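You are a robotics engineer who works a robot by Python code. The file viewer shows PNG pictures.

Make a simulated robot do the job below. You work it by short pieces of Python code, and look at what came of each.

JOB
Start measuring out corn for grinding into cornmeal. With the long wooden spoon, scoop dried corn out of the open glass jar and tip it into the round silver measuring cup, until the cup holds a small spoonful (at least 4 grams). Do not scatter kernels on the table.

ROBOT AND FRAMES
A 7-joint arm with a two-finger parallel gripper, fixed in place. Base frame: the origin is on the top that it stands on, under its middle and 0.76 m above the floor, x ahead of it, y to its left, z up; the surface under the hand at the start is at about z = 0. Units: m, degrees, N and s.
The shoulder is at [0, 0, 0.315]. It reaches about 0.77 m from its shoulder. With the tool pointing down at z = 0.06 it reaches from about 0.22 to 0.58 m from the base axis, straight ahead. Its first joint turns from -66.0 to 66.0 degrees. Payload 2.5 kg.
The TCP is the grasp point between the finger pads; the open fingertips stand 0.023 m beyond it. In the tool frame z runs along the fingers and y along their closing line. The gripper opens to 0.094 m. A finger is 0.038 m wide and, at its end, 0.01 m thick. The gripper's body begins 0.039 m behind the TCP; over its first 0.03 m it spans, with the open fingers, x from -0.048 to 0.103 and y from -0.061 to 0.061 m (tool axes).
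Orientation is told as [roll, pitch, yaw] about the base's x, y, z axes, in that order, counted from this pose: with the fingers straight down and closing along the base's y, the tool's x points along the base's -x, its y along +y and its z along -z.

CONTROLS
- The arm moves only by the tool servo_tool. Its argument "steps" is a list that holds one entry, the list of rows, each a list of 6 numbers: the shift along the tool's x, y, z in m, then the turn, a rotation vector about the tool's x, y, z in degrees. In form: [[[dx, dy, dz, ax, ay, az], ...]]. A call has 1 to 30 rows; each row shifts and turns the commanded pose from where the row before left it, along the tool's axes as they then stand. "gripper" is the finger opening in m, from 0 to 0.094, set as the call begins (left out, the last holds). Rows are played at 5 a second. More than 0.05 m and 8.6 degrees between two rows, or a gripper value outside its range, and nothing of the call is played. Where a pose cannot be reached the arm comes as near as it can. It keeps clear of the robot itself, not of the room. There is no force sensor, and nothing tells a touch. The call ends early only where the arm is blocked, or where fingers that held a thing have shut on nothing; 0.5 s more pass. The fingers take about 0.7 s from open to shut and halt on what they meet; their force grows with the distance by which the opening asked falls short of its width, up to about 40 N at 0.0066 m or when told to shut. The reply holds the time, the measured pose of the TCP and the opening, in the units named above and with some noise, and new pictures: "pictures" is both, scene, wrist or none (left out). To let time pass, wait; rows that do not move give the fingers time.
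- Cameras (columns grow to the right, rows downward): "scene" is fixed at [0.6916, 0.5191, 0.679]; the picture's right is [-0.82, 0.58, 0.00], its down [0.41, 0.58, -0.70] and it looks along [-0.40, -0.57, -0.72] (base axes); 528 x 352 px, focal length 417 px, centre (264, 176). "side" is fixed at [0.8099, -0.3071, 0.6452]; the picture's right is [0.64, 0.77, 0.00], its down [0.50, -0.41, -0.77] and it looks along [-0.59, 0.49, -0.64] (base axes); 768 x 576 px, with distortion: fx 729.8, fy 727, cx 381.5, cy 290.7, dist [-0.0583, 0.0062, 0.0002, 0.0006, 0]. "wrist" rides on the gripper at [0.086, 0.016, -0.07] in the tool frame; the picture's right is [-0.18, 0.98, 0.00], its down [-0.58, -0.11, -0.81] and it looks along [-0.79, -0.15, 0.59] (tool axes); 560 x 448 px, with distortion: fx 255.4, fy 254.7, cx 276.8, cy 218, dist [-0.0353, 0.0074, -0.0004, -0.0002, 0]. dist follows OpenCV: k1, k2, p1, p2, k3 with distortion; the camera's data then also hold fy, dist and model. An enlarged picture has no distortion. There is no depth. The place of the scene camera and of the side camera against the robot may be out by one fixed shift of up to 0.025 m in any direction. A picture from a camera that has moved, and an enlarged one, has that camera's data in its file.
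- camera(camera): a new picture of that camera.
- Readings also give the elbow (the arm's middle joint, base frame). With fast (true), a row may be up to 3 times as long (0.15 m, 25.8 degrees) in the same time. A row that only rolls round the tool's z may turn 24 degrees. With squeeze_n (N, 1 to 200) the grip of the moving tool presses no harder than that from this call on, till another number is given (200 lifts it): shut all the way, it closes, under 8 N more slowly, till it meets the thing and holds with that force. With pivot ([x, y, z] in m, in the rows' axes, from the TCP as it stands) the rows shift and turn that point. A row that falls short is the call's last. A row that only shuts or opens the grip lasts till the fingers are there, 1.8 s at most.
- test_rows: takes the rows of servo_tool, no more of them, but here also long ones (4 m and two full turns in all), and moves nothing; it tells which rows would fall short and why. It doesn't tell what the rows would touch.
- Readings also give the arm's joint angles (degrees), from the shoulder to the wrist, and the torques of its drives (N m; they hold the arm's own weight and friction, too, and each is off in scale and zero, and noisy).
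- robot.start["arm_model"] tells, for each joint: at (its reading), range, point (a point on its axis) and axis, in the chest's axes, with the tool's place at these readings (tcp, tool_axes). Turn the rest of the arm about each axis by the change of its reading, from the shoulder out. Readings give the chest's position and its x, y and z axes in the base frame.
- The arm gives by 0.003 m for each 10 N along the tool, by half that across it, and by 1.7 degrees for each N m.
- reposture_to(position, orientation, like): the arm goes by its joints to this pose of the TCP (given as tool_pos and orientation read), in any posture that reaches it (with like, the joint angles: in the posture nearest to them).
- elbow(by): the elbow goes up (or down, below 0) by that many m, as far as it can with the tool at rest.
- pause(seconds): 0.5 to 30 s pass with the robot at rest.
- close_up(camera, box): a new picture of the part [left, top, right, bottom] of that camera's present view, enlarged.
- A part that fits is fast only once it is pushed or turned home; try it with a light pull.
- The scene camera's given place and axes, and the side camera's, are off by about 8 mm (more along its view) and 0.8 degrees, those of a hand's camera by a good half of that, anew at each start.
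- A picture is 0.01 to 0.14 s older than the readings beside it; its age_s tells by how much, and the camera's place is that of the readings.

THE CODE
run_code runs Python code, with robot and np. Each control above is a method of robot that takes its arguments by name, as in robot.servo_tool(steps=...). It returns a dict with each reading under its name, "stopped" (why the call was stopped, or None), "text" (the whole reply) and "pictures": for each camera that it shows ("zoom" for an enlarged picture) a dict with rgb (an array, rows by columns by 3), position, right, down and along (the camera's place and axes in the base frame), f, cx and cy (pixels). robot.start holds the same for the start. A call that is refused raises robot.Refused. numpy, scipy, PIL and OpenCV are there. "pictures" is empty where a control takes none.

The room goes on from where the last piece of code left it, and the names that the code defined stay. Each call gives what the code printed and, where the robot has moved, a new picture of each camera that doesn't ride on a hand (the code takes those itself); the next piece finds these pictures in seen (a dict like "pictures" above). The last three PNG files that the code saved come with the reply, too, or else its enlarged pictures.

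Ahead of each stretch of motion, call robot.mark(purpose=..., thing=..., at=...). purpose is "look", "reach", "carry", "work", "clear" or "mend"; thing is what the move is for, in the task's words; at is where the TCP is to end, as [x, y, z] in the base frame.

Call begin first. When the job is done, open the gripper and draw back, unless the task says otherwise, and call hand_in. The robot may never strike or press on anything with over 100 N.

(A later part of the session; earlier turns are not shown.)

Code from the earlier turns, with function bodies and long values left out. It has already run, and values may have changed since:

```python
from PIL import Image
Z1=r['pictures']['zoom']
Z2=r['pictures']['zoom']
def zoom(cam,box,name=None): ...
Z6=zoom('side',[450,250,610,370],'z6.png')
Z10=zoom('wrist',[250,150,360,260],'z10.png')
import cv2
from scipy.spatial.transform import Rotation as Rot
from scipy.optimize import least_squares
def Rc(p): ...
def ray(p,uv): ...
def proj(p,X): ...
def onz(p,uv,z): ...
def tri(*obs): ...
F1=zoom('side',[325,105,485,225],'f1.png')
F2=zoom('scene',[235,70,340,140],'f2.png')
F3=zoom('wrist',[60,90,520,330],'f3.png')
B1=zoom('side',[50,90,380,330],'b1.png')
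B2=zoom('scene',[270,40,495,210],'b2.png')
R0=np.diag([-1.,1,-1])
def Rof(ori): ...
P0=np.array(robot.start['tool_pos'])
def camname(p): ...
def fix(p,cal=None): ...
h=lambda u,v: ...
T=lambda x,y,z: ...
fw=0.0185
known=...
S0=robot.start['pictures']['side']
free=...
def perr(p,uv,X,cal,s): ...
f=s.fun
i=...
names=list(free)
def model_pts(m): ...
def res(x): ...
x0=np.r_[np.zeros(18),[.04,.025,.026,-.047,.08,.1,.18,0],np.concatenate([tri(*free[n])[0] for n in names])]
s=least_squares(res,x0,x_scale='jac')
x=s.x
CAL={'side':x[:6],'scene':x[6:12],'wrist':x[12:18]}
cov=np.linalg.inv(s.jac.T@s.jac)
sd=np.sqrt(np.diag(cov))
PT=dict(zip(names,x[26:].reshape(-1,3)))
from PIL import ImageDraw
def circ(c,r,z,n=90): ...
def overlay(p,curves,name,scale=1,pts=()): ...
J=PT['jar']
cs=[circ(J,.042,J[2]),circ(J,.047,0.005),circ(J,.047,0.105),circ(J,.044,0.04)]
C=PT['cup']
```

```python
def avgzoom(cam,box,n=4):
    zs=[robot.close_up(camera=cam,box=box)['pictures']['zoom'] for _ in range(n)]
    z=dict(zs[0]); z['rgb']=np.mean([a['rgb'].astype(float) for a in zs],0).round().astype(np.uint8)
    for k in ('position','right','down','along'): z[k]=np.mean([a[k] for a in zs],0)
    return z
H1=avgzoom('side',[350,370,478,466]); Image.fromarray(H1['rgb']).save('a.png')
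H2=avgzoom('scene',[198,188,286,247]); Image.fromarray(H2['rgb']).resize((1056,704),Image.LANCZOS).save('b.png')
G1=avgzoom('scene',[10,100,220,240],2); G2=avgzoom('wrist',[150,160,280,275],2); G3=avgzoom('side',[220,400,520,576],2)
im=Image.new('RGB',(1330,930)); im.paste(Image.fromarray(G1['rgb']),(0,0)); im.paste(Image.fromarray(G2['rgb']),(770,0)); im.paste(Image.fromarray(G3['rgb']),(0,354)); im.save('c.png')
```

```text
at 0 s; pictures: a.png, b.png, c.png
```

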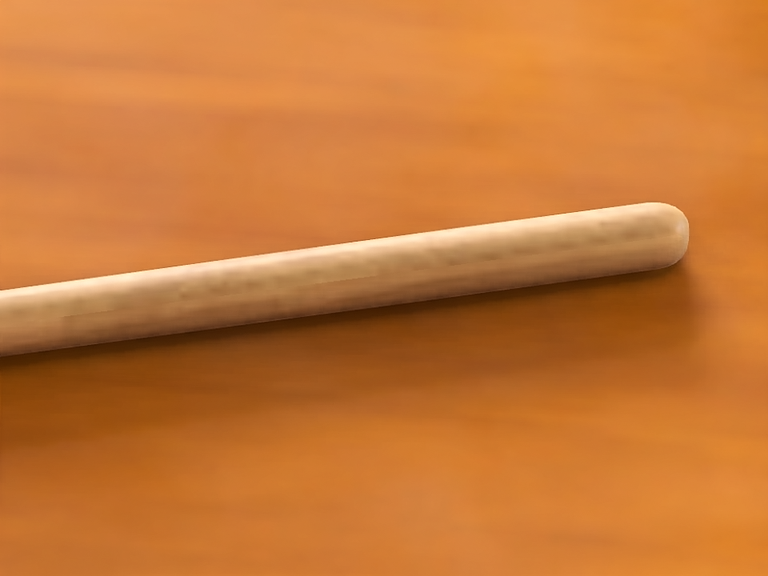

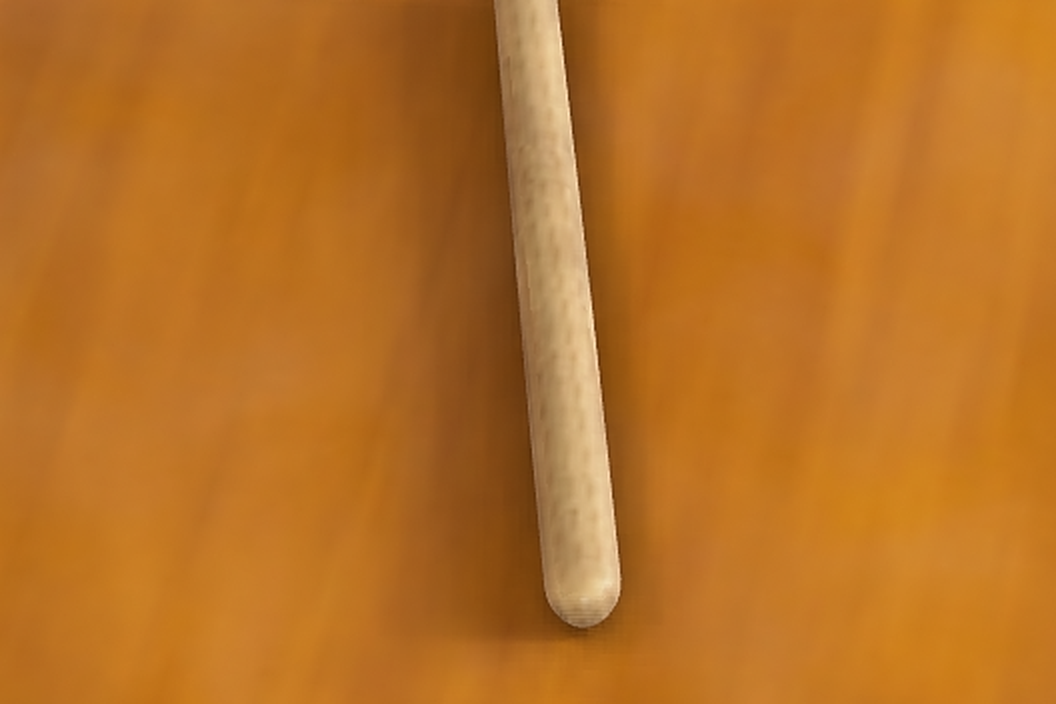

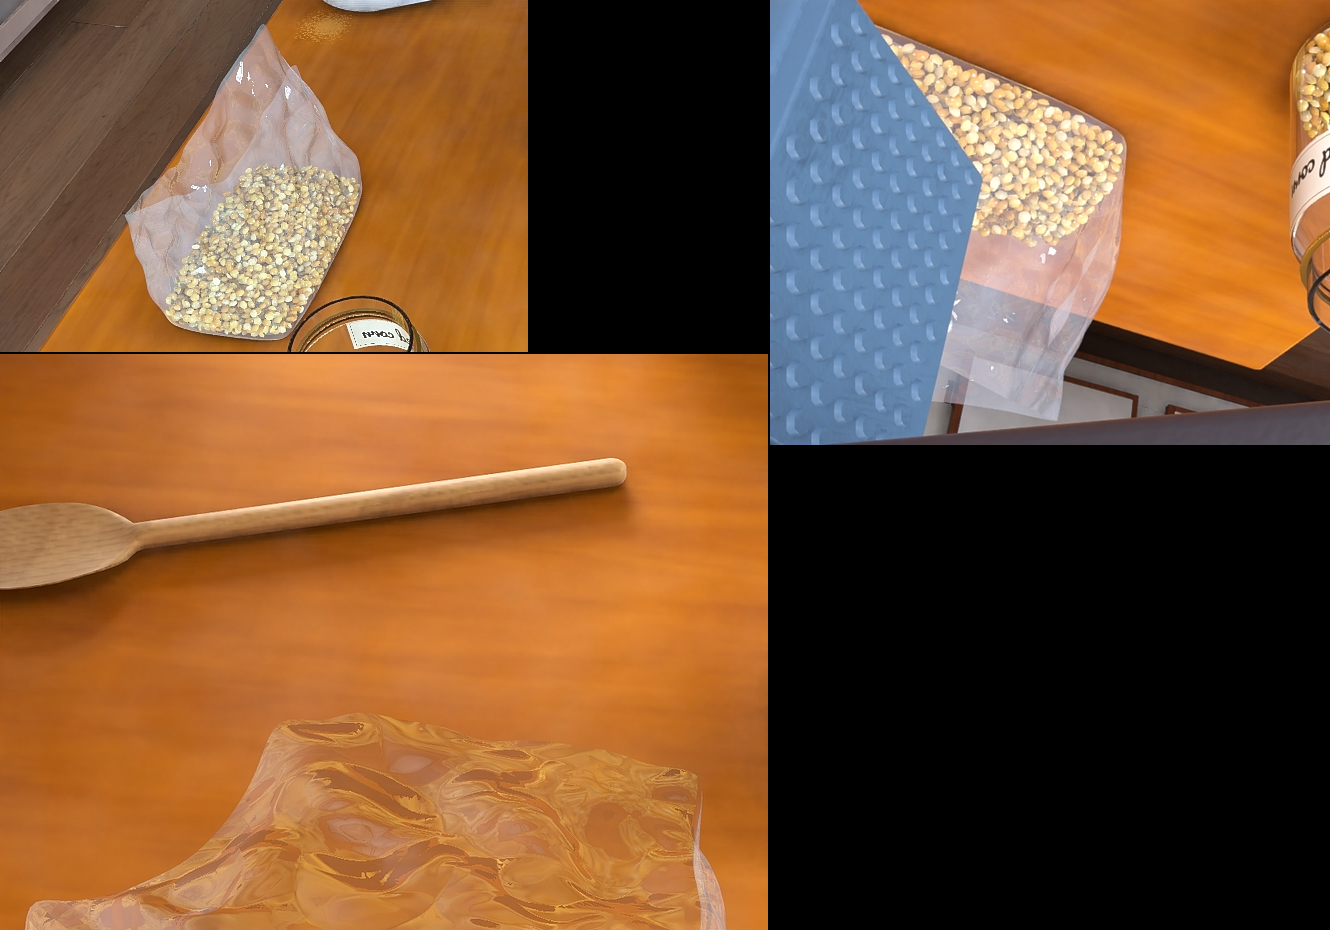

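```python
def trif(*obs): return tri(*[(fix(p),uv) for p,uv in obs])
print('bag near top',trif((G1,(124,214)),(G2,(1058-770,420))), trif((G1,(124,214)),(G3,(697,775-354))))
print('bag far top',trif((G1,(264,23)),(G3,(30,905-354))), trif((G1,(296,66)),(G3,(280,722-354))))
print('bag bottom',[onz(fix(G1),uv,0.003) for uv in [(170,322),(285,340),(362,190)]])
print('table corner',onz(fix(G2),(1262-770,369),0),onz(fix(S0),(621,224),0),onz(fix(S0),(703,575),0))
# handle axis
def plane(p,a,b):
    q=fix(p);o,d1=ray(q,a);_,d2=ray(q,b);n=np.cross(d1,d2);n/=np.linalg.norm(n);return n,o
pl={'side':(plane(H1,(0,290),(650,202.5)),plane(H1,(0,357),(660,270))),
'scene':(plane(H2,h(495,0),h(544,590)),plane(H2,h(558,0),h(621,580)))}
E=PT['end'];N=PT['neck'];ax=(E-N)/np.linalg.norm(E-N);print(ax,np.linalg.norm(E-N))
for t in (0,0.05,0.1):
    X=E-ax*t;A=[ax];b=[ax@X]
    for k,(p1,p2) in pl.items():
        n=p1[0]+p2[0];A.append(n);b.append(n@p1[1])
    X=np.linalg.solve(A,b);print(t,X,[abs(p1[0]@(X-p1[1]))*2 for p1,p2 in pl.values()])
# rectified top views of bowl
tip=(PT['tipA']+PT['tipB'])/2
a2=np.r_[(E-tip)[:2],0];a2/=np.linalg.norm(a2);l2=np.cross([0,0,1],a2);print(a2,np.degrees(np.arctan2(a2[1],a2[0])),np.linalg.norm(E-tip))
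def rect(p,z,S=8000):
    ss,ll=np.meshgrid(np.arange(-0.01,0.11,1/S),np.arange(-0.035,0.035,1/S))
    X=tip*[1,1,0]+ss.reshape(-1,1)*a2+ll.reshape(-1,1)*l2+[0,0,z]
    uv=proj(fix(p),X).reshape(*ss.shape,2).astype(np.float32)
    return cv2.remap(p['rgb'],uv[...,0],uv[...,1],cv2.INTER_CUBIC)
Z4b=avgzoom('side',[180,395,308,491]);Z8b=avgzoom('scene',[194,125,282,184]);Z11b=avgzoom('wrist',[20,0,140,80])
ims=[rect(p,0.012) for p in (Z4b,Z8b,Z11b)]
def enh(a):
    g=cv2.cvtColor(a,cv2.COLOR_RGB2GRAY).astype(np.float32); d=g-cv2.GaussianBlur(g,(0,0),20); return np.clip(128+d*8,0,255).astype(np.uint8)
Image.fromarray(np.vstack(ims)).resize((720,1260)).save('a.png');Image.fromarray(np.vstack([enh(a) for a in ims])).resize((720,1260)).save('b.png')
```

```text
bag near top (array([ 0.694 , -0.0939,  0.1371]), array([0.0057, 0.0057])) (array([ 0.6647, -0.0658,  0.1818]), array([0.0306, 0.0306]))
bag far top (array([ 0.5401, -0.2248,  0.1603]), array([0.0004, 0.0004])) (array([ 0.5427, -0.1435,  0.1708]), array([0., 0.]))
bag bottom [array([ 0.7019, -0.1175,  0.003 ]), array([ 0.6337, -0.0476,  0.003 ]), array([ 0.5151, -0.1649,  0.003 ])]
table corner [ 0.9068 -0.0316 -0.    ] [0.3233 0.5464 0.    ] [0.7251 0.1408 0.    ]
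[ 0.4807  0.8769 -0.0041] 0.2070815998771068
0 [0.44   0.0991 0.0074] [np.float64(0.012537453922393933), np.float64(0.012598179186045146)]
0.05 [0.4159 0.0553 0.0078] [np.float64(0.012298590403400896), np.float64(0.012099672023640718)]
0.1 [0.3918 0.0115 0.0081] [np.float64(0.012059726884407889), np.float64(0.01160116486123646)]
[0.4817 0.8764 0.    ] 61.205891514852766 0.28963112703312627
at 0 s; pictures: a.png, b.png
```

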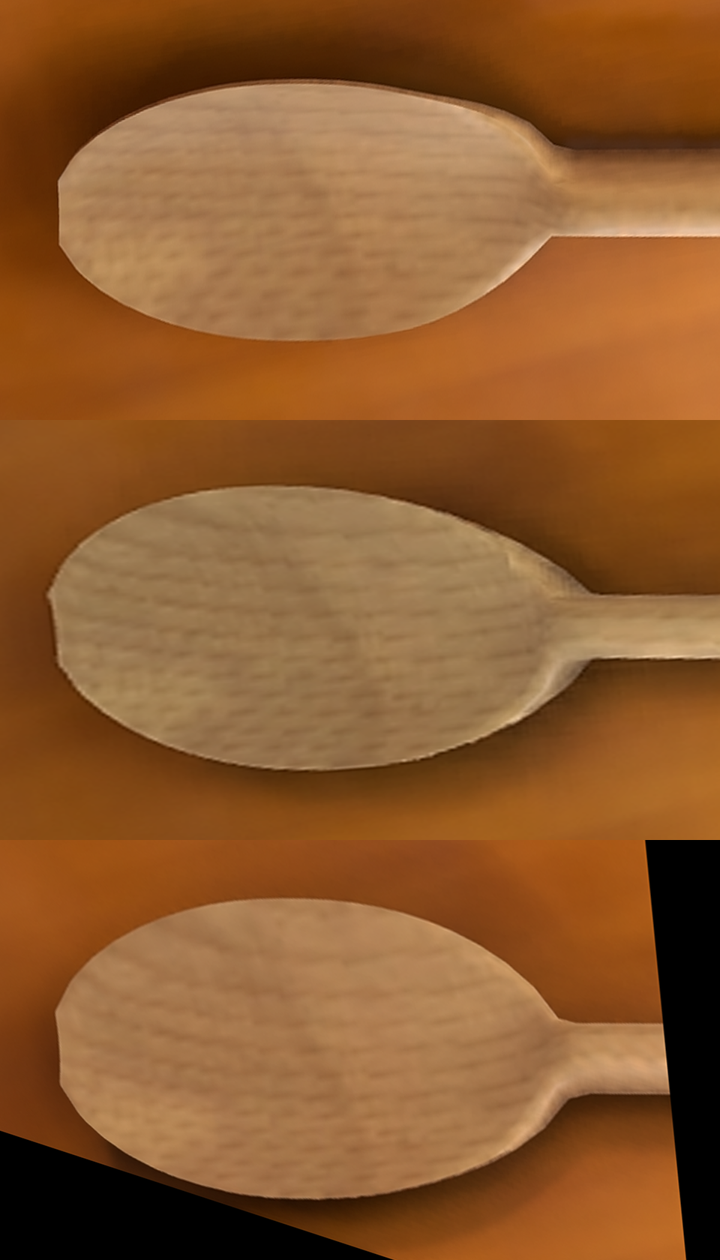

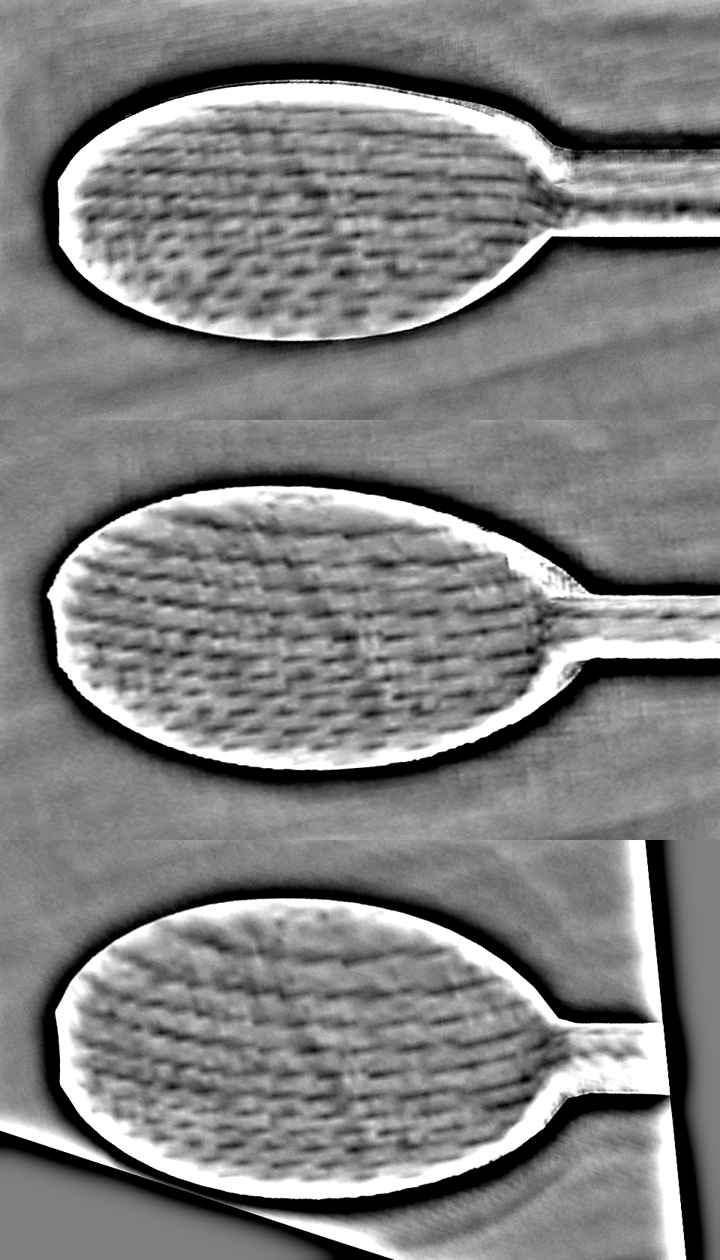

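```python
from scipy import ndimage as ndi
def edge_pts(p,z=0.012,S=8000):
    a=rect(p,z,S).astype(np.float32)
    f=a[...,2]/(a[...,0]+1)   # blue/red: wood is paler than table
    g=cv2.GaussianBlur(a[...,2],(0,0),1.2)
    c=np.array([0.051*S,0.035*S]);out=[]
    for an in np.radians(np.arange(50,311,4)):
        r0=1/np.sqrt((np.cos(an)/0.042)**2+(np.sin(an)/0.0235)**2)*S
        rr=np.arange(r0-35,r0+35,.25);xy=c+rr[:,None]*[np.cos(an),np.sin(an)]
        v=ndi.map_coordinates(g,[xy[:,1],xy[:,0]],order=3);i=np.argmin(np.gradient(v))
        out.append(tip*[1,1,0]+(xy[i,0]/S-.01)*a2+(xy[i,1]/S-.035)*l2+[0,0,z])
    return np.array(out)
views=[Z4b,Z8b,Z11b];EP=[edge_pts(p) for p in views]
def rim(m,n=721):
    s0,l0,z0,A,Bw,roll,pitch,egg,sag=m;t=np.linspace(0,2*np.pi,n)
    s_=A*np.cos(t);l_=Bw*np.sin(t)*(1+egg*np.cos(t))
    return tip*[1,1,0]+np.outer(s0+s_,a2)+np.outer(l0+l_,l2)+np.outer(z0+roll*l_+pitch*s_+sag*np.cos(t)**2,[0,0,1])
def r2(m):
    X=rim(m);out=[]
    for p,e in zip(views,EP):
        o=fix(p)['position'];Y=o+(X-o)*((0.012-o[2])/(X[:,2]-o[2]))[:,None]
        keep=np.abs((e-tip)@l2)>0.0065
        for q in e[keep]:
            i=min(np.argmin(np.linalg.norm(Y-q,axis=1)),len(Y)-2);t=Y[i+1]-Y[i];t/=np.linalg.norm(t)
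            out.append(np.cross(t,q-Y[i])[2]*1000)
    return np.array(out)
s2=least_squares(r2,[.041,0,.012,.042,.0235,0,0,0,0],x_scale=[.001]*5+[.03,.03,.03,.001],loss='soft_l1',f_scale=.2,diff_step=None)
print(s2.x,np.degrees(s2.x[5:7]),np.std(s2.fun))
# depth by plane sweep
def hp(p,z):
    g=cv2.cvtColor(rect(p,z,4000),cv2.COLOR_RGB2GRAY).astype(np.float32);return cv2.GaussianBlur(g,(0,0),1)-cv2.GaussianBlur(g,(0,0),5)
zs=np.arange(0,0.018,0.00025);sc=[]
for z in zs:
    I=[hp(p,z) for p in views];G=lambda a:cv2.GaussianBlur(a,(0,0),10)
    n=lambda a,b:G(a*b)/np.sqrt(G(a*a)*G(b*b)+1e-6)
    sc.append(n(I[0],I[1])+n(I[1],I[2])+n(I[0],I[2]))
sc=np.array(sc);D=zs[sc.argmax(0)];Q=sc.max(0)
for l in np.arange(-.02,.021,.005):
    print('%6.3f'%l,' '.join('%5.1f'%(D[int((l+.035)*4000),int((s_+.01)*4000)]*1000) if Q[int((l+.035)*4000),int((s_+.01)*4000)]>1.2 else '    .' for s_ in np.arange(0,.086,.005)))
```

```text
[ 0.0431 -0.      0.0124  0.0443  0.0237 -0.115  -0.018  -0.0703 -0.0005] [-6.5879 -1.0294] 0.20736985310355183
-0.020  14.2  14.5  14.5  14.8  15.0  15.0  15.0  15.0  15.0  14.8  14.8  14.5  14.2  13.5  12.5  11.0  10.0   1.2
-0.015  14.0  14.2  14.5  14.8     .     .     .     .     .     .     .  14.5  14.0  13.2  12.2  10.5   9.2   8.0
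-0.010  13.8  14.0     .     .     .   9.8   9.2   9.2     .   8.8   9.0     .     .     .  11.2  10.0   8.0   7.8
-0.005  13.2  13.5     .   9.2   8.8   8.2   7.8   7.8   7.5   7.5   7.8   8.0   8.2   8.8   9.2     .  11.8     .
 0.000  12.5  12.5   9.5   8.8   8.0   7.5   7.2   7.0   7.0   7.0   7.0   7.5   7.8   8.2   8.8     .     .     .
 0.005  12.2  12.0   9.5   8.2   7.8   7.2   7.0   6.8   6.5   6.8   6.8   7.0   7.5   7.8   8.5   9.2   9.8     .
 0.010  11.8  11.5  11.0   8.5   8.0   7.5   7.2   6.8   6.8   6.8   7.0   7.2   7.5   8.0   8.8   8.5   8.0     .
 0.015  11.5  11.0  10.8  10.5  10.2     .   7.8   7.5   7.5   7.2   7.5   7.8   9.5   9.2   8.8   8.5   8.2   8.0
 0.020   5.0  11.0  10.8  10.5  10.2  10.0   9.8   9.8   9.8   9.8   9.8   9.8   9.8   9.2   9.0   8.5   8.2     .
at 0 s; pictures: none, as the robot has not moved
```

```python
J1=avgzoom('side',[530,395,658,491]);J2=avgzoom('side',[515,470,643,566]);J3=avgzoom('scene',[108,212,196,271])
# rim fit from dark ring
def ringpts(p,c,r,z,w=14):
    q=fix(p);g=cv2.GaussianBlur(p['rgb'].astype(np.float32)[...,0],(0,0),1.5);uv=proj(q,circ(c,r,z,73)[:-1]);c0=uv.mean(0);out=[]
    for a in uv:
        d=(a-c0)/np.linalg.norm(a-c0);t=np.arange(-w,w,.25);xy=a+t[:,None]*d
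        v=ndi.map_coordinates(g,[xy[:,1],xy[:,0]],order=1,cval=255)
        if v.min()<60:
            wgt=np.clip(100-v,0,None);out.append((xy*wgt[:,None]).sum(0)/wgt.sum())
    return out
obs=[(J1,ringpts(J1,J,.0377,.1335)),(J3,ringpts(J3,J,.0377,.1335,9)),(Z10,ringpts(Z10,J,.0377,.1335,6))]
def r3(m): return np.array([np.linalg.norm(onz(fix(p),uv,m[2])[:2]-m[:2])-m[3] for p,l in obs for uv in l])*1000
s3=least_squares(r3,[J[0],J[1],.1335,.0377],loss='soft_l1',f_scale=.3);print(s3.x,np.std(s3.fun),[len(l) for p,l in obs])
J=s3.x[:3].copy()
cs=[circ(J,.0363,J[2]),circ(J,.0363,0.114),circ(J,.045,0.104),circ(J,.0415,0.028),circ(J,.045,0.006),circ(J,.0415,0.008)]
overlay(J1,cs,'a.png',1.5);overlay(J2,cs,'b.png',1.5);overlay(J3,cs,'c.png',2)
```

```text
[0.6109 0.0904 0.1338 0.0377] 0.31479533427063405 [65, 71, 20]
at 0 s; pictures: a.png, b.png, c.png
```

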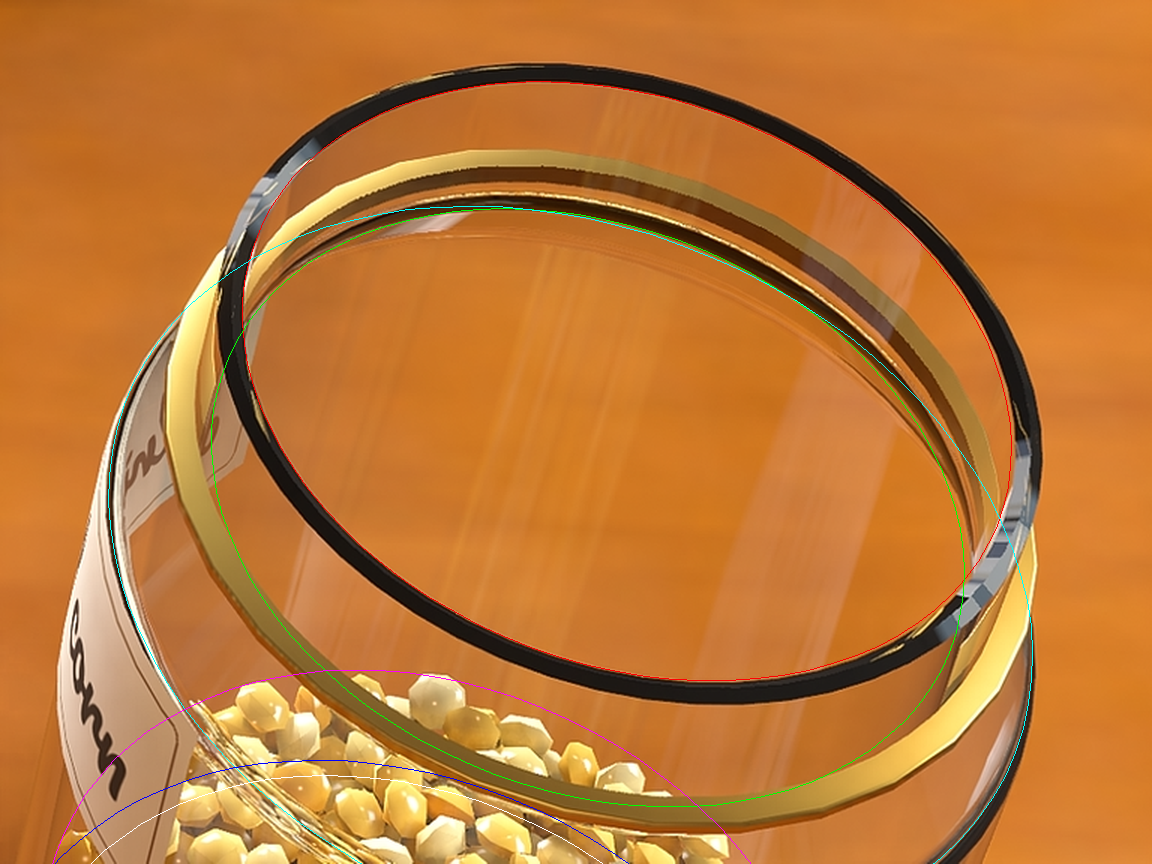

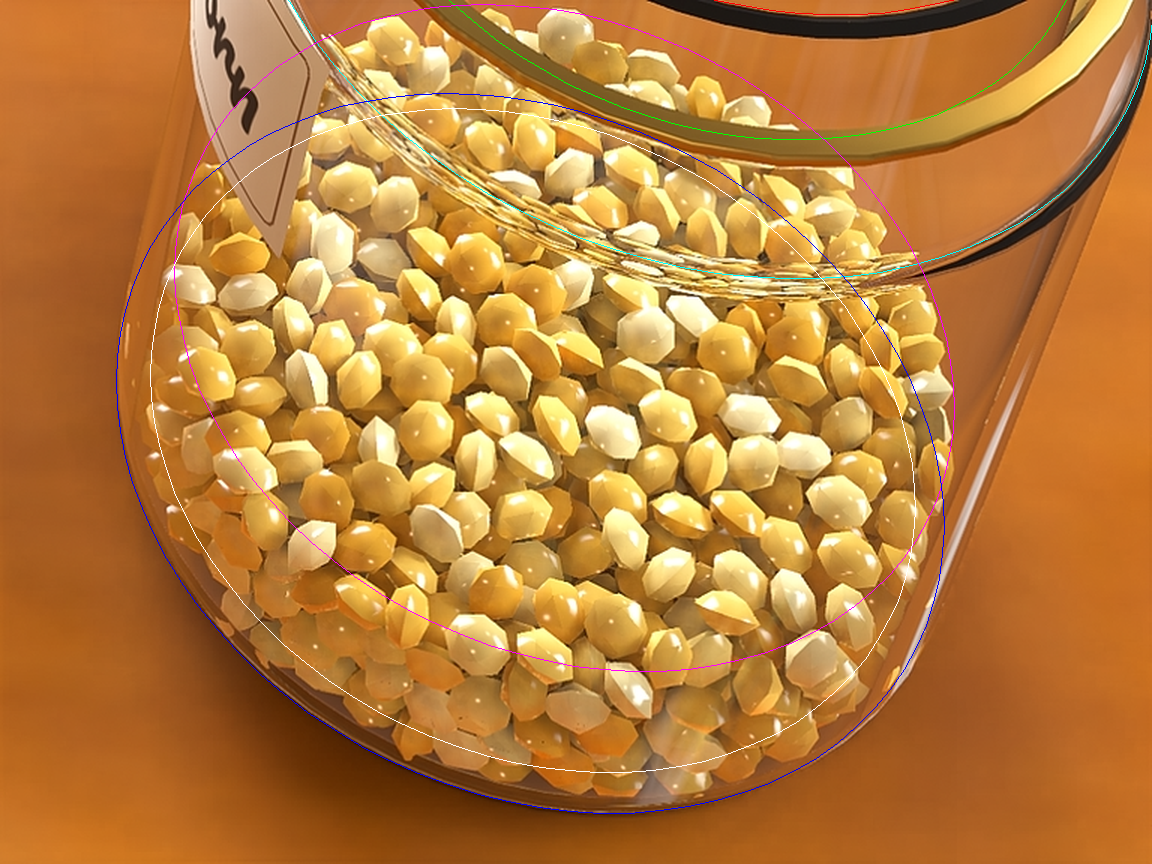

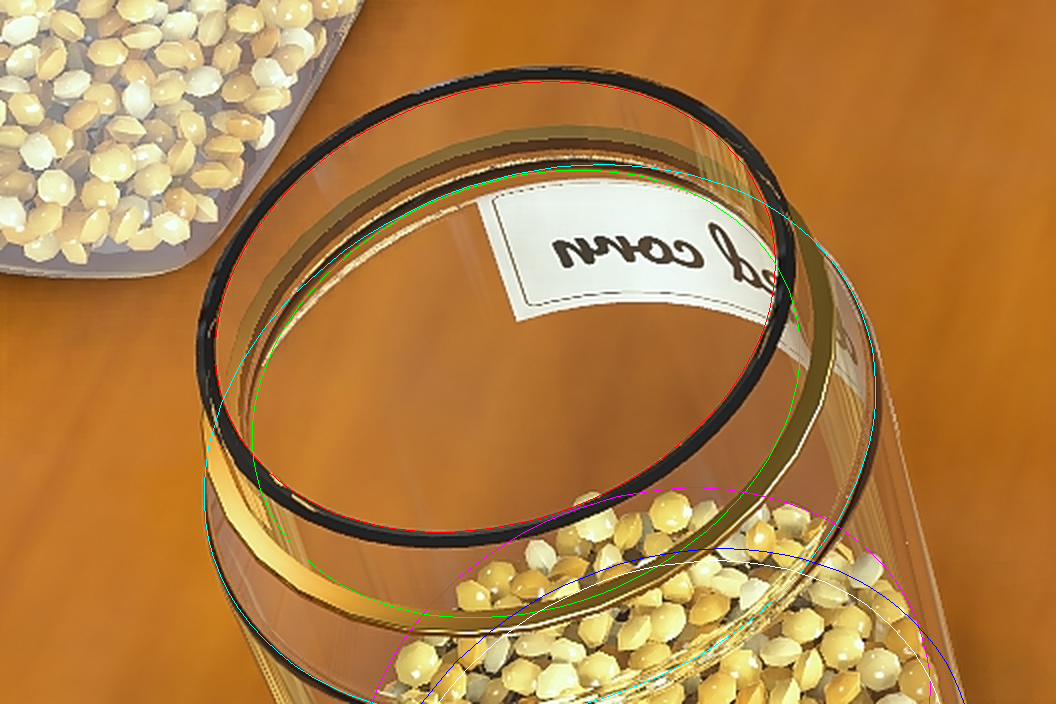

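```python
# spoon frame: origin on handle axis at the tip, x toward tip, z = bowl normal
def halfw(s): 
    c=np.clip((s-.0431)/.0443,-1,1); return .0238*np.sqrt(1-c*c)*(1-.07*c)
ss=np.r_[0,.001,.002,np.arange(.003,.084,.002)]
RIM=np.vstack([np.c_[-ss,halfw(ss),0*ss+.0033][::-1],[[0,.003,.0033],[0,0,.0033],[0,-.003,.0033]],np.c_[-ss,-halfw(ss),0*ss+.0033]])
def rho2(s,l):
    c=(s-.0431)/.0443; return c*c+(l/(.0238*(1-.07*c)))**2
g=np.array([(s_,f_*halfw(s_)) for s_ in ss for f_ in np.linspace(-1,1,15)]);q=np.clip(1-rho2(g[:,0],g[:,1]),0,1)
UND=np.c_[-g[:,0],g[:,1],.0023-.0105*q**.65]
HAN=np.array([(-s_,(.0052+.0011*(s_-.08)/.21)*np.cos(t),(.0055+.0008*(s_-.08)/.21)*np.sin(t)) for s_ in np.arange(.074,.2,.001) for t in np.linspace(0,2*np.pi,17)[:-1]])
SP=np.vstack([RIM,UND,HAN]);FRONT=SP[:,0]>-.04
ZR=.1338
PROF=np.array([(0,.005),(.038,.005),(.0423,.009),(.0423,.101),(.0364,.113),(.0364,ZR),(.039,ZR),(.039,.122),(.042,.119),(.0455,.102),(.0455,0),(0,0)])
def sdf_poly(P,poly):
    d=np.full(len(P),1e9);ins=np.zeros(len(P),bool)
    for a,b in zip(poly,np.roll(poly,-1,0)):
        e=b-a;t=np.clip((P-a)@e/(e@e),0,1)
        if not(a[0]==0 and b[0]==0): d=np.minimum(d,np.linalg.norm(P-a-t[:,None]*e,axis=1))
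        if e[1]!=0: ins^=((a[1]>P[:,1])!=(b[1]>P[:,1]))&(P[:,0]<a[0]+(P[:,1]-a[1])*e[0]/e[1])
    return np.where(ins,-d,d)
def jar_d(X,Jc=None):
    Jc=J if Jc is None else Jc
    return sdf_poly(np.c_[np.linalg.norm(X[:,:2]-Jc[:2],axis=1),X[:,2]],PROF)
def Rs(az,dip,roll=0,lean=0):
    return (Rot.from_euler('z',az,degrees=True)*Rot.from_euler('x',lean,degrees=True)*Rot.from_euler('y',dip,degrees=True)*Rot.from_euler('x',roll,degrees=True)).as_matrix()
def solve(z,roll=0,lean=0,cf=.0005,cb=.002,lat=0):
    def f(m):
        d=jar_d(SP@Rs(0,m[1],roll,lean).T+[m[0],lat,z],np.zeros(3));return [(d[FRONT].min()-cf)*1e3,(d[~FRONT].min()-cb)*1e3]
    lo,hi=-5,80
    for _ in range(14):
        dip=(lo+hi)/2;a,b=0.0,.0425
        for _ in range(12):
            u=(a+b)/2
            X=SP[FRONT]@Rs(0,dip,roll,lean).T+[u,lat,z]
            if (np.interp(X[:,2],[.101,.113],[.0423,.0364])-np.hypot(X[:,0],X[:,1])).min()>cf:a=u
            else:b=u
        X=SP[~FRONT]@Rs(0,dip,roll,lean).T+[a,lat,z];r=np.hypot(X[:,0],X[:,1])
        if f([a,dip])[1]>0 and not((X[:,2]<ZR)&(r>.039)&(X[:,2]>.113)).any():hi=dip
        else:lo=dip
    return a,hi
def cap(R,p,phi=22,gap=.005,wall=True):
    Xr=RIM@R.T+p;rw=lambda z:np.interp(z,[.101,.113,ZR,ZR+.001],[.0423,.0364,.0364,1]) if wall else z*0+1
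    sp=Xr[(rw(Xr[:,2])-np.hypot(Xr[:,0],Xr[:,1]))>gap]
    s_,l_=np.meshgrid(np.arange(-.005,.085,.001),np.arange(-.028,.028,.001));s_=s_.ravel();l_=l_.ravel();q=1-rho2(s_,l_)
    X=np.c_[-s_,l_,.0033-.0055*np.clip(q,0,1)**.75]@R.T+p
    dd=np.linalg.norm(X[:,None,:2]-Xr[None,:,:2],axis=2);k=dd.argmin(1)
    ok=(q>0)|(((rw(Xr[k,2])-np.hypot(Xr[k,0],Xr[k,1]))<=gap)&(np.hypot(X[:,0],X[:,1])<rw(X[:,2])))
    X=X[ok];H=(sp[None,:,2]+np.tan(np.radians(phi))*np.linalg.norm(X[:,None,:2]-sp[None,:,:2],axis=2)).min(1)
    return np.clip(H-X[:,2],0,None).sum()*1e-6*R[2,2]*1e6
for z in [.008,.02,.04,.06,.08,.095,.105,.112,.12,.128]:
    out=[]
    for roll,lean in [(0,0),(0,6),(6.6,6)]:
        best=max([(cap(Rs(0,d,roll,lean),np.array([u,lat,z])),lat,u,d) for lat in ([0] if lean==0 else [-.008,-.004,0,.004]) for u,d in [solve(z,roll,lean,lat=lat)]])
        out.append('V%.1f lat%.3f u%.4f dip%.1f'%best)
    u,d=solve(z)
    print(z,' | '.join(out),'| gap2.5: %.1f'%cap(Rs(0,d),np.array([u-.002,0,z])),'nowall %.1f'%cap(Rs(0,d),np.array([u,0,z]),wall=False))
```

```text
0.008 V8.7 lat0.000 u0.0385 dip62.3 | V9.8 lat0.000 u0.0384 dip63.6 | V10.4 lat-0.004 u0.0382 dip64.5 | gap2.5: 5.9 nowall 0.0
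0.02 V8.1 lat0.000 u0.0385 dip59.9 | V8.6 lat0.000 u0.0385 dip61.0 | V9.9 lat-0.004 u0.0382 dip61.9 | gap2.5: 5.1 nowall 0.0
0.04 V6.6 lat0.000 u0.0387 dip55.0 | V7.0 lat0.000 u0.0386 dip55.8 | V8.0 lat-0.004 u0.0383 dip56.6 | gap2.5: 3.5 nowall 0.0
0.06 V5.1 lat0.000 u0.0389 dip48.6 | V5.3 lat-0.004 u0.0380 dip50.1 | V5.8 lat-0.004 u0.0385 dip49.9 | gap2.5: 2.9 nowall 0.0
0.08 V3.7 lat0.000 u0.0393 dip40.1 | V4.1 lat0.000 u0.0392 dip40.4 | V2.5 lat0.000 u0.0389 dip40.6 | gap2.5: 2.4 nowall 0.0
0.095 V6.5 lat0.000 u0.0396 dip32.1 | V10.2 lat-0.004 u0.0388 dip32.9 | V4.8 lat-0.004 u0.0391 dip32.8 | gap2.5: 3.4 nowall 0.4
0.105 V10.4 lat0.000 u0.0364 dip27.1 | V12.5 lat-0.004 u0.0358 dip27.9 | V10.7 lat-0.004 u0.0359 dip29.1 | gap2.5: 8.7 nowall 2.4
0.112 V12.8 lat0.000 u0.0341 dip22.9 | V10.6 lat0.000 u0.0341 dip23.0 | V6.9 lat-0.004 u0.0332 dip26.0 | gap2.5: 11.2 nowall 8.4
0.12 V19.8 lat0.000 u0.0345 dip16.6 | V18.5 lat0.000 u0.0344 dip17.1 | V12.5 lat0.000 u0.0343 dip17.9 | gap2.5: 19.0 nowall 17.9
0.128 V22.8 lat0.000 u0.0348 dip10.5 | V21.8 lat-0.004 u0.0338 dip11.5 | V17.2 lat-0.004 u0.0338 dip12.4 | gap2.5: 22.2 nowall 21.3
at 0 s; pictures: none, as the robot has not moved
```

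```python
from scipy.spatial.transform import Slerp
from scipy.interpolate import PchipInterpolator, CubicSpline
AM=robot.start['arm_model'];CH=np.array([0,0,.315])
def fk(q,pts=False):
    R=np.eye(3);t=np.zeros(3);P=[]
    for i in range(7):
        a=np.array(AM['axis'][i]);p=np.array(AM['point'][i]);P.append(R@p+t+CH)
        Ri=Rot.from_rotvec(a/np.linalg.norm(a)*np.radians(q[i]-AM['at'][i])).as_matrix()
        t=t+R@(p-Ri@p);R=R@Ri
    out=R@np.array(AM['tcp'])+t+CH,R@np.array(AM['tool_axes']).T
    return (*out,np.array(P)) if pts else out
def wrist(p,R): return p-R[:,2]*0.171
def wd(p,R): return np.linalg.norm(wrist(p,R)-CH)
CMD=[P0.copy(),R0.copy()]
def rows_of(poses,start=None):
    p,R=start or CMD;out=[]
    for q,S in poses:
        out.append([float(v) for v in np.r_[R.T@(q-p),np.degrees(Rot.from_matrix(R.T@S).as_rotvec())]]);p,R=q,S
    return out
def ori(R): return Rot.from_matrix(R@R0.T).as_euler('xyz',degrees=True)
LOG=[]
def play(poses,**kw):
    global LAST
    rows=np.array(rows_of(poses))
    assert np.linalg.norm(rows[:,:3],axis=1).max()<=.05 and np.linalg.norm(rows[:,3:],axis=1).max()<=8.6,(np.linalg.norm(rows[:,:3],axis=1).max(),np.linalg.norm(rows[:,3:],axis=1).max())
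    for i in range(0,len(poses),30):
        r=robot.servo_tool(steps=[rows[i:i+30].tolist()],**kw);LAST=r;LOG.append(r)
        CMD[:]=[poses[min(i+30,len(poses))-1][0].copy(),poses[min(i+30,len(poses))-1][1].copy()]
        print('t',r['time'],'pos',r['tool_pos'],'err',np.array(r['tool_pos'])-CMD[0],'ori',r['orientation'],'oerr',np.degrees(Rot.from_matrix(CMD[1].T@Rof(r['orientation'])).as_rotvec()).round(2),'open',r['opening'],'q',r['joint angles'],'tq',r['joint torques'],'stopped',r['stopped'])
        if r['stopped']: print(r['text']); raise RuntimeError('stopped')
    return r
L=0.235
RS_table=Rs(-118.8,-0.4,6.6);PS_table=np.array([0.44,0.0991,0.0063])+RS_table[:,0]*0.2896
Rg=Rs(-118.8,-0.4,6.0)@R0;Hg=PS_table-RS_table[:,0]*L;Pg=Hg-Rg[:,2]*(0.023-0.0042)
print(PS_table,Hg,Pg,ori(Rg))
GR=Rg.T@RS_table;GP=Rg.T@(PS_table-Pg);print(GP)
def tool_of(ps,Rsp): R=Rsp@GR.T; return ps-R@GP,R
def jarpose(u,lat,z,az,dip,lean,roll=0):
    return tool_of(J*[1,1,0]+Rs(az,0)@[u,lat,z],Rs(az,dip,roll,lean))
K=[(0.02,0,.16,-72,15,5),(0.02,0,.125,-76,30,6),(0.015,0,.09,-84,50,6),(0.008,0,.05,-90,67,6),(0.003,0,.02,-92,75,6),(0.02,0,.012,-92,70,6),(0.0385,0,.014,-90,63,6),(.0385,0,.04,-86,56,6),(.0388,0,.06,-83,49,6),(.039,0,.08,-80,40.5,6),(.0395,0,.095,-77,32.5,6),(.034,0,.112,-74,23,6),(.034,0,.128,-71,11,4),(.033,0,.15,-66,-3,0)]
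for k in K:
    p,R=jarpose(*k);print(k,p,wrist(p,R),round(wd(p,R),4))
poses=[(Pg+[0,0,.05],Rg),(Pg,Rg),(Pg+[0,0,.16],Rg)]+[jarpose(*k) for k in K]
print(robot.test_rows(steps=[rows_of(poses)])['text'])
```

```text
[ 0.3005 -0.1547  0.0083] [0.4137 0.0513 0.0067] [0.412  0.0523 0.0254] [   6.    -0.4 -118.8]
[-0.235  -0.      0.0188]
(0.02, 0, 0.16, -72, 15, 5) [0.542  0.2806 0.2387] [0.5437 0.2346 0.4034] 0.5987
(0.02, 0, 0.125, -76, 30, 6) [0.5554 0.256  0.2581] [0.5628 0.1697 0.4055] 0.5947
(0.015, 0, 0.09, -84, 50, 6) [0.5784 0.2093 0.2811] [0.5824 0.078  0.3906] 0.5925
(0.008, 0, 0.05, -90, 67, 6) [0.5877 0.1569 0.2725] [ 0.5825 -0.0005  0.3391] 0.583
(0.003, 0, 0.02, -92, 75, 6) [0.5882 0.1309 0.2506] [ 0.5796 -0.0341  0.2948] 0.581
(0.02, 0, 0.012, -92, 70, 6) [0.5888 0.1339 0.238 ] [ 0.5789 -0.0265  0.2964] 0.5798
(0.0385, 0, 0.014, -90, 63, 6) [0.5883 0.1418 0.2307] [ 0.582  -0.0105  0.3081] 0.5821
(0.0385, 0, 0.04, -86, 56, 6) [0.5843 0.1661 0.2442] [0.586  0.0241 0.3395] 0.587
(0.0388, 0, 0.06, -83, 49, 6) [0.5791 0.1884 0.2487] [0.5849 0.0591 0.3604] 0.5896
(0.039, 0, 0.08, -80, 40.5, 6) [0.5717 0.213  0.246 ] [0.5794 0.1015 0.3755] 0.5913
(0.0395, 0, 0.095, -77, 32.5, 6) [0.5632 0.2319 0.2364] [0.5709 0.1394 0.38  ] 0.5912
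(0.034, 0, 0.112, -74, 23, 6) [0.5519 0.2555 0.2205] [0.5562 0.1872 0.3773] 0.5901
(0.034, 0, 0.128, -71, 11, 4) [0.544  0.2716 0.1912] [0.5453 0.2375 0.3587] 0.5964
(0.033, 0, 0.15, -66, -3, 0) [0.5286 0.2756 0.1565] [0.5266 0.2845 0.3272] 0.5987
every row is in reach
at 0 s; pictures: scene, side
```

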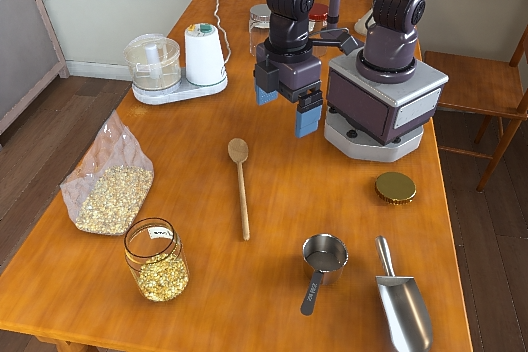

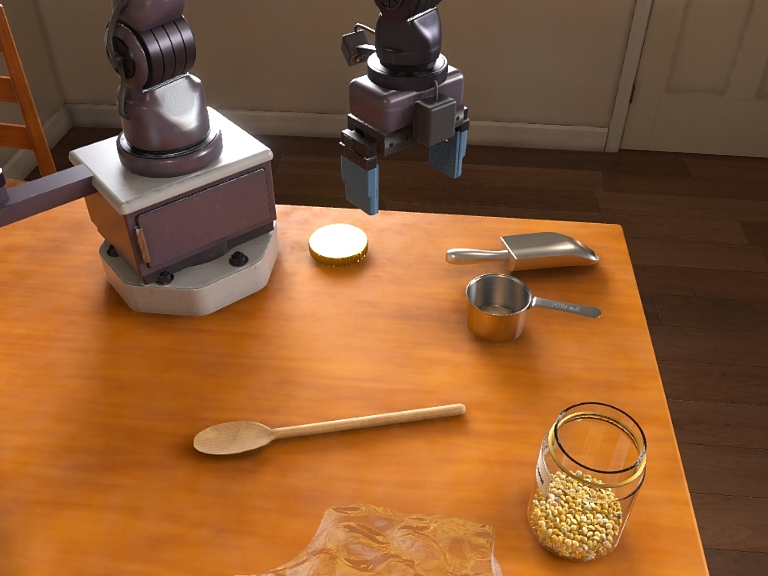

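```python
def ease(n): t=np.arange(1,n+1)/n; return t*t*(3-2*t)
def slerp(Ra,Rb,t): return Ra@Rot.from_rotvec(Rot.from_matrix(Ra.T@Rb).as_rotvec()*t).as_matrix()
def line(p,R,n,start=None):
    a,Ra=start or CMD; return [(a+(p-a)*t,slerp(Ra,R,t)) for t in ease(n)]
def bez(P,t):
    P=[np.array(p,float) for p in P]
    while len(P)>1: P=[a+(b-a)*t for a,b in zip(P,P[1:])]
    return P[0]
pre=Pg-Rg[:,2]*0.025
poses=[(bez([CMD[0],pre-Rg[:,2]*0.1,pre],t),slerp(CMD[1],Rg,t)) for t in ease(22)]
robot.mark(purpose='reach',thing='long wooden spoon',at=Pg.tolist())
r=play(poses,gripper=0.024,pictures='wrist')
W1=robot.camera(camera='wrist')['pictures']['wrist']
def spoon_curves(ps,Rsp):
    return [RIM@Rsp.T+ps,np.array([[-s_,0,0] for s_ in np.linspace(.083,.2896,20)])@Rsp.T+ps]
def finger_curves(p,R,w):
    return [np.array([[-fw,y,-.02],[-fw,y,.023],[fw,y,.023],[fw,y,-.02]])@R.T+p for y in (w/2,-w/2)]
def meas(r=None):
    r=r or LAST; return np.array(r['tool_pos']),Rof(r['orientation'])
cs=spoon_curves(PS_table+[0,0,.001],RS_table)+finger_curves(*meas(),r['opening'])
A1=avgzoom('side',[350,350,478,446],2);A2=avgzoom('scene',[190,175,300,248],2)
overlay(W1,cs,'a.png',2);overlay(A1,cs,'b.png',1.5);overlay(A2,cs,'c.png',2)
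```

```text
t 4.9 pos [0.4092, 0.0535, 0.0507] err [-0.0006 -0.0002  0.0005] ori [5.8, -0.5, -118.9] oerr [ 0.2  -0.11  0.09] open 0.0238 q [-25.4, 53.4, -20.3, 104.3, 31.9, 23.1, 103.1] tq [-0.12, -6.79, -0.94, -2.97, 0.11, 0.0, -0.02] stopped None
at 5 s; pictures: scene, side, a.png, b.png, c.png
```

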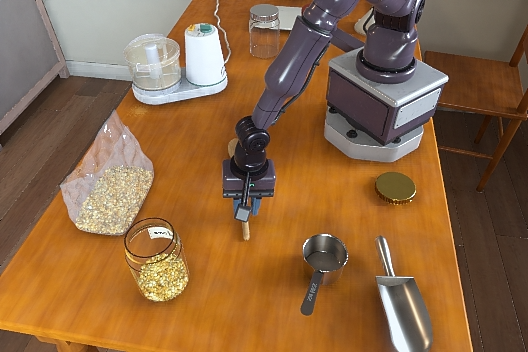

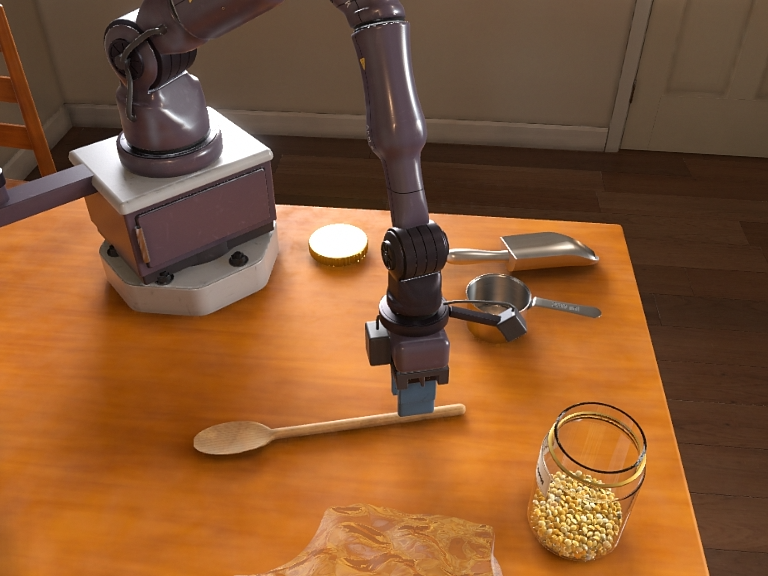

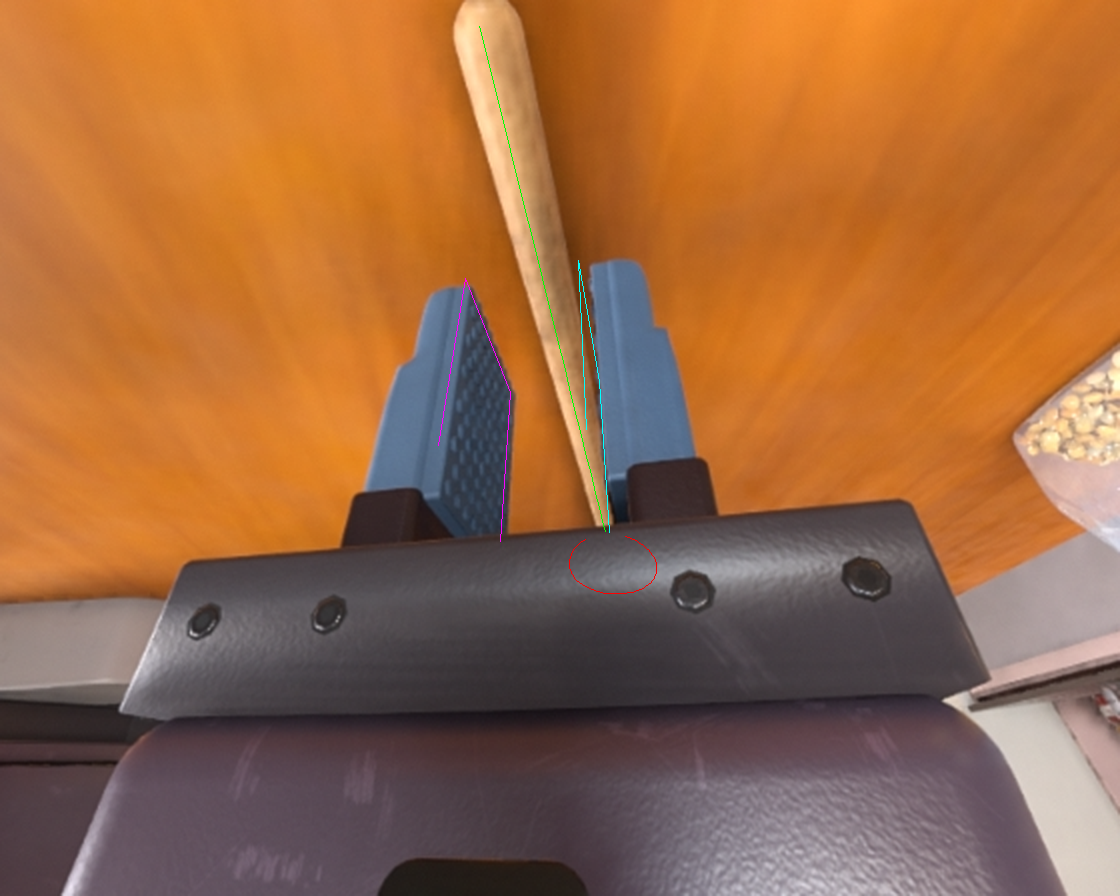

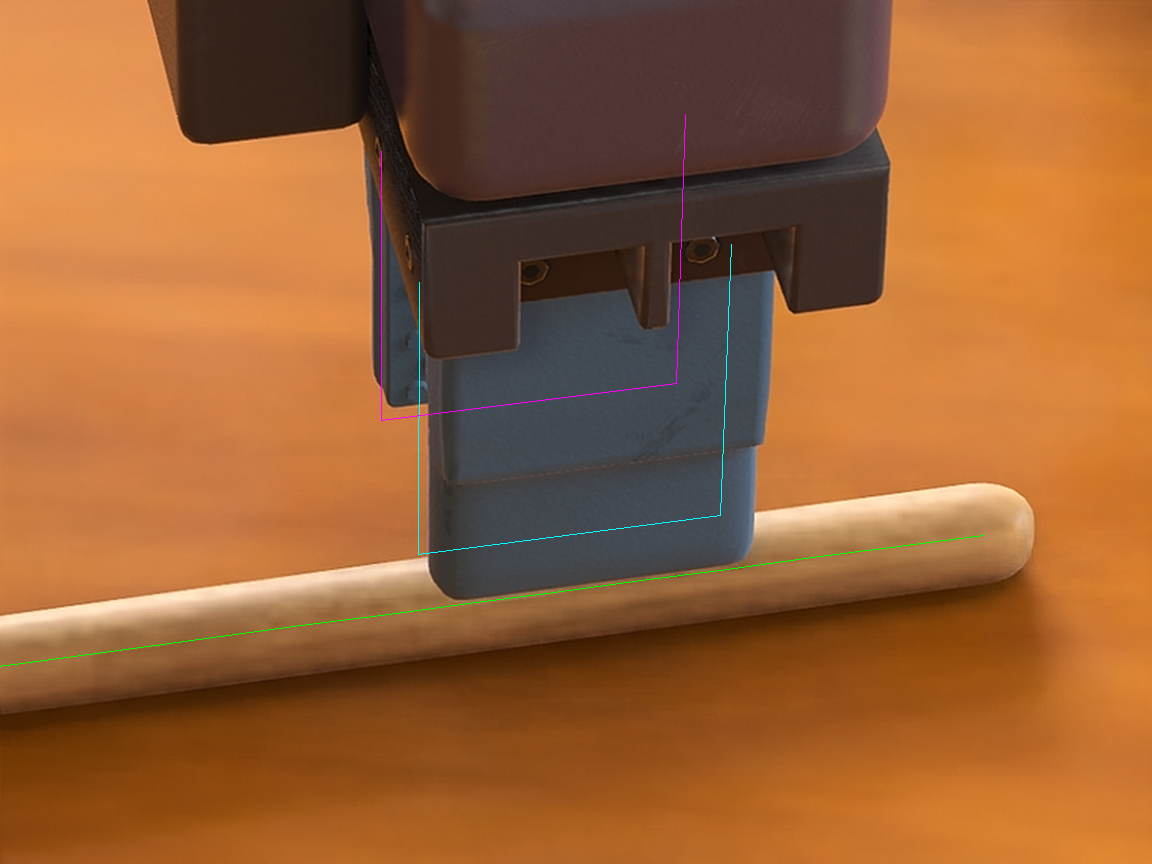

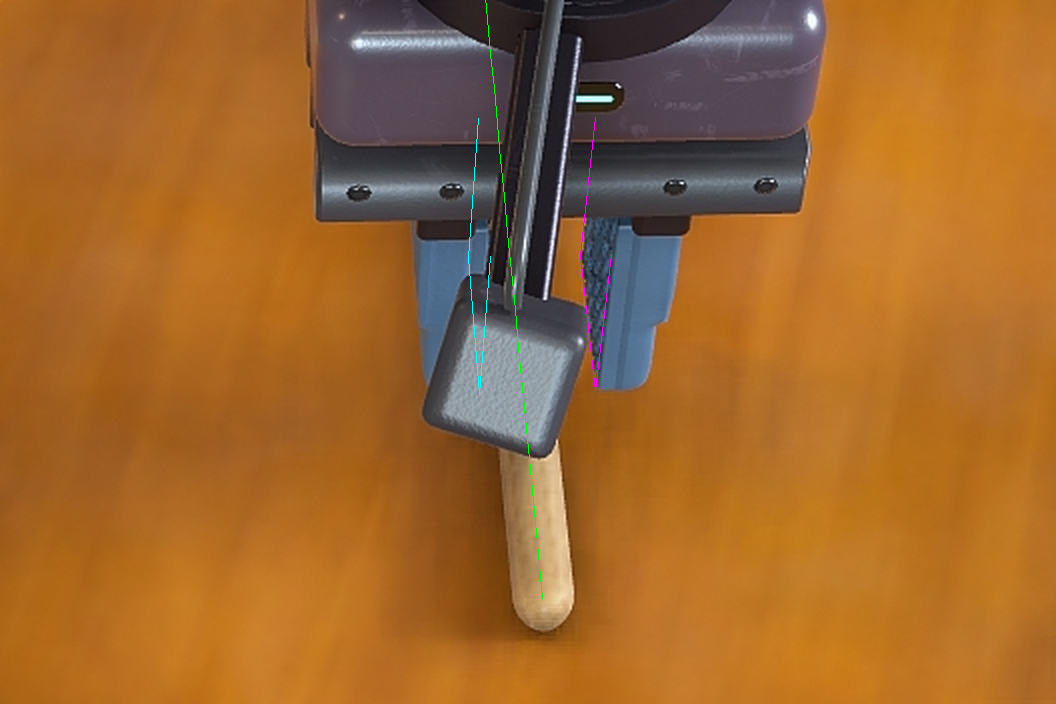

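```python
M1=meas()
Pg2=Pg+Rg[:,1]*0.0008-[0,0,0.0008]
r=play(line(Pg2,Rg,5))
r=play([(Pg2,Rg)],gripper=0.0)
W2=robot.camera(camera='wrist')['pictures']['wrist'];M2=meas()
cs=spoon_curves(PS_table+[0,0,.001],RS_table)+finger_curves(*meas(),r['opening'])
A3=avgzoom('side',[350,350,478,446],2);A4=avgzoom('side',[180,395,308,491],2)
overlay(W2,cs,'a.png',2);overlay(A3,cs,'b.png',1.5);overlay(A4,cs,'c.png',1.5)
```

```text
t 6.2 pos [0.4136, 0.0493, 0.0248] err [ 0.0009 -0.0026  0.0001] ori [5.7, -0.5, -118.9] oerr [ 0.3  -0.11  0.09] open 0.024 q [-23.3, 57.6, -18.4, 101.8, 32.9, 21.1, 101.9] tq [0.81, -7.2, -0.32, -2.32, 0.13, -0.07, -0.11] stopped None
t 6.7 pos [0.4133, 0.0495, 0.0246] err [ 0.0006 -0.0024 -0.0001] ori [6.2, -0.6, -118.9] oerr [-0.2  -0.21  0.08] open 0.0112 q [-23.6, 57.6, -18.5, 102.1, 32.9, 20.5, 102.0] tq [0.41, -7.02, -0.6, -2.47, 0.06, -0.06, -0.06] stopped None
at 7 s; pictures: scene, side, a.png, b.png, c.png
```

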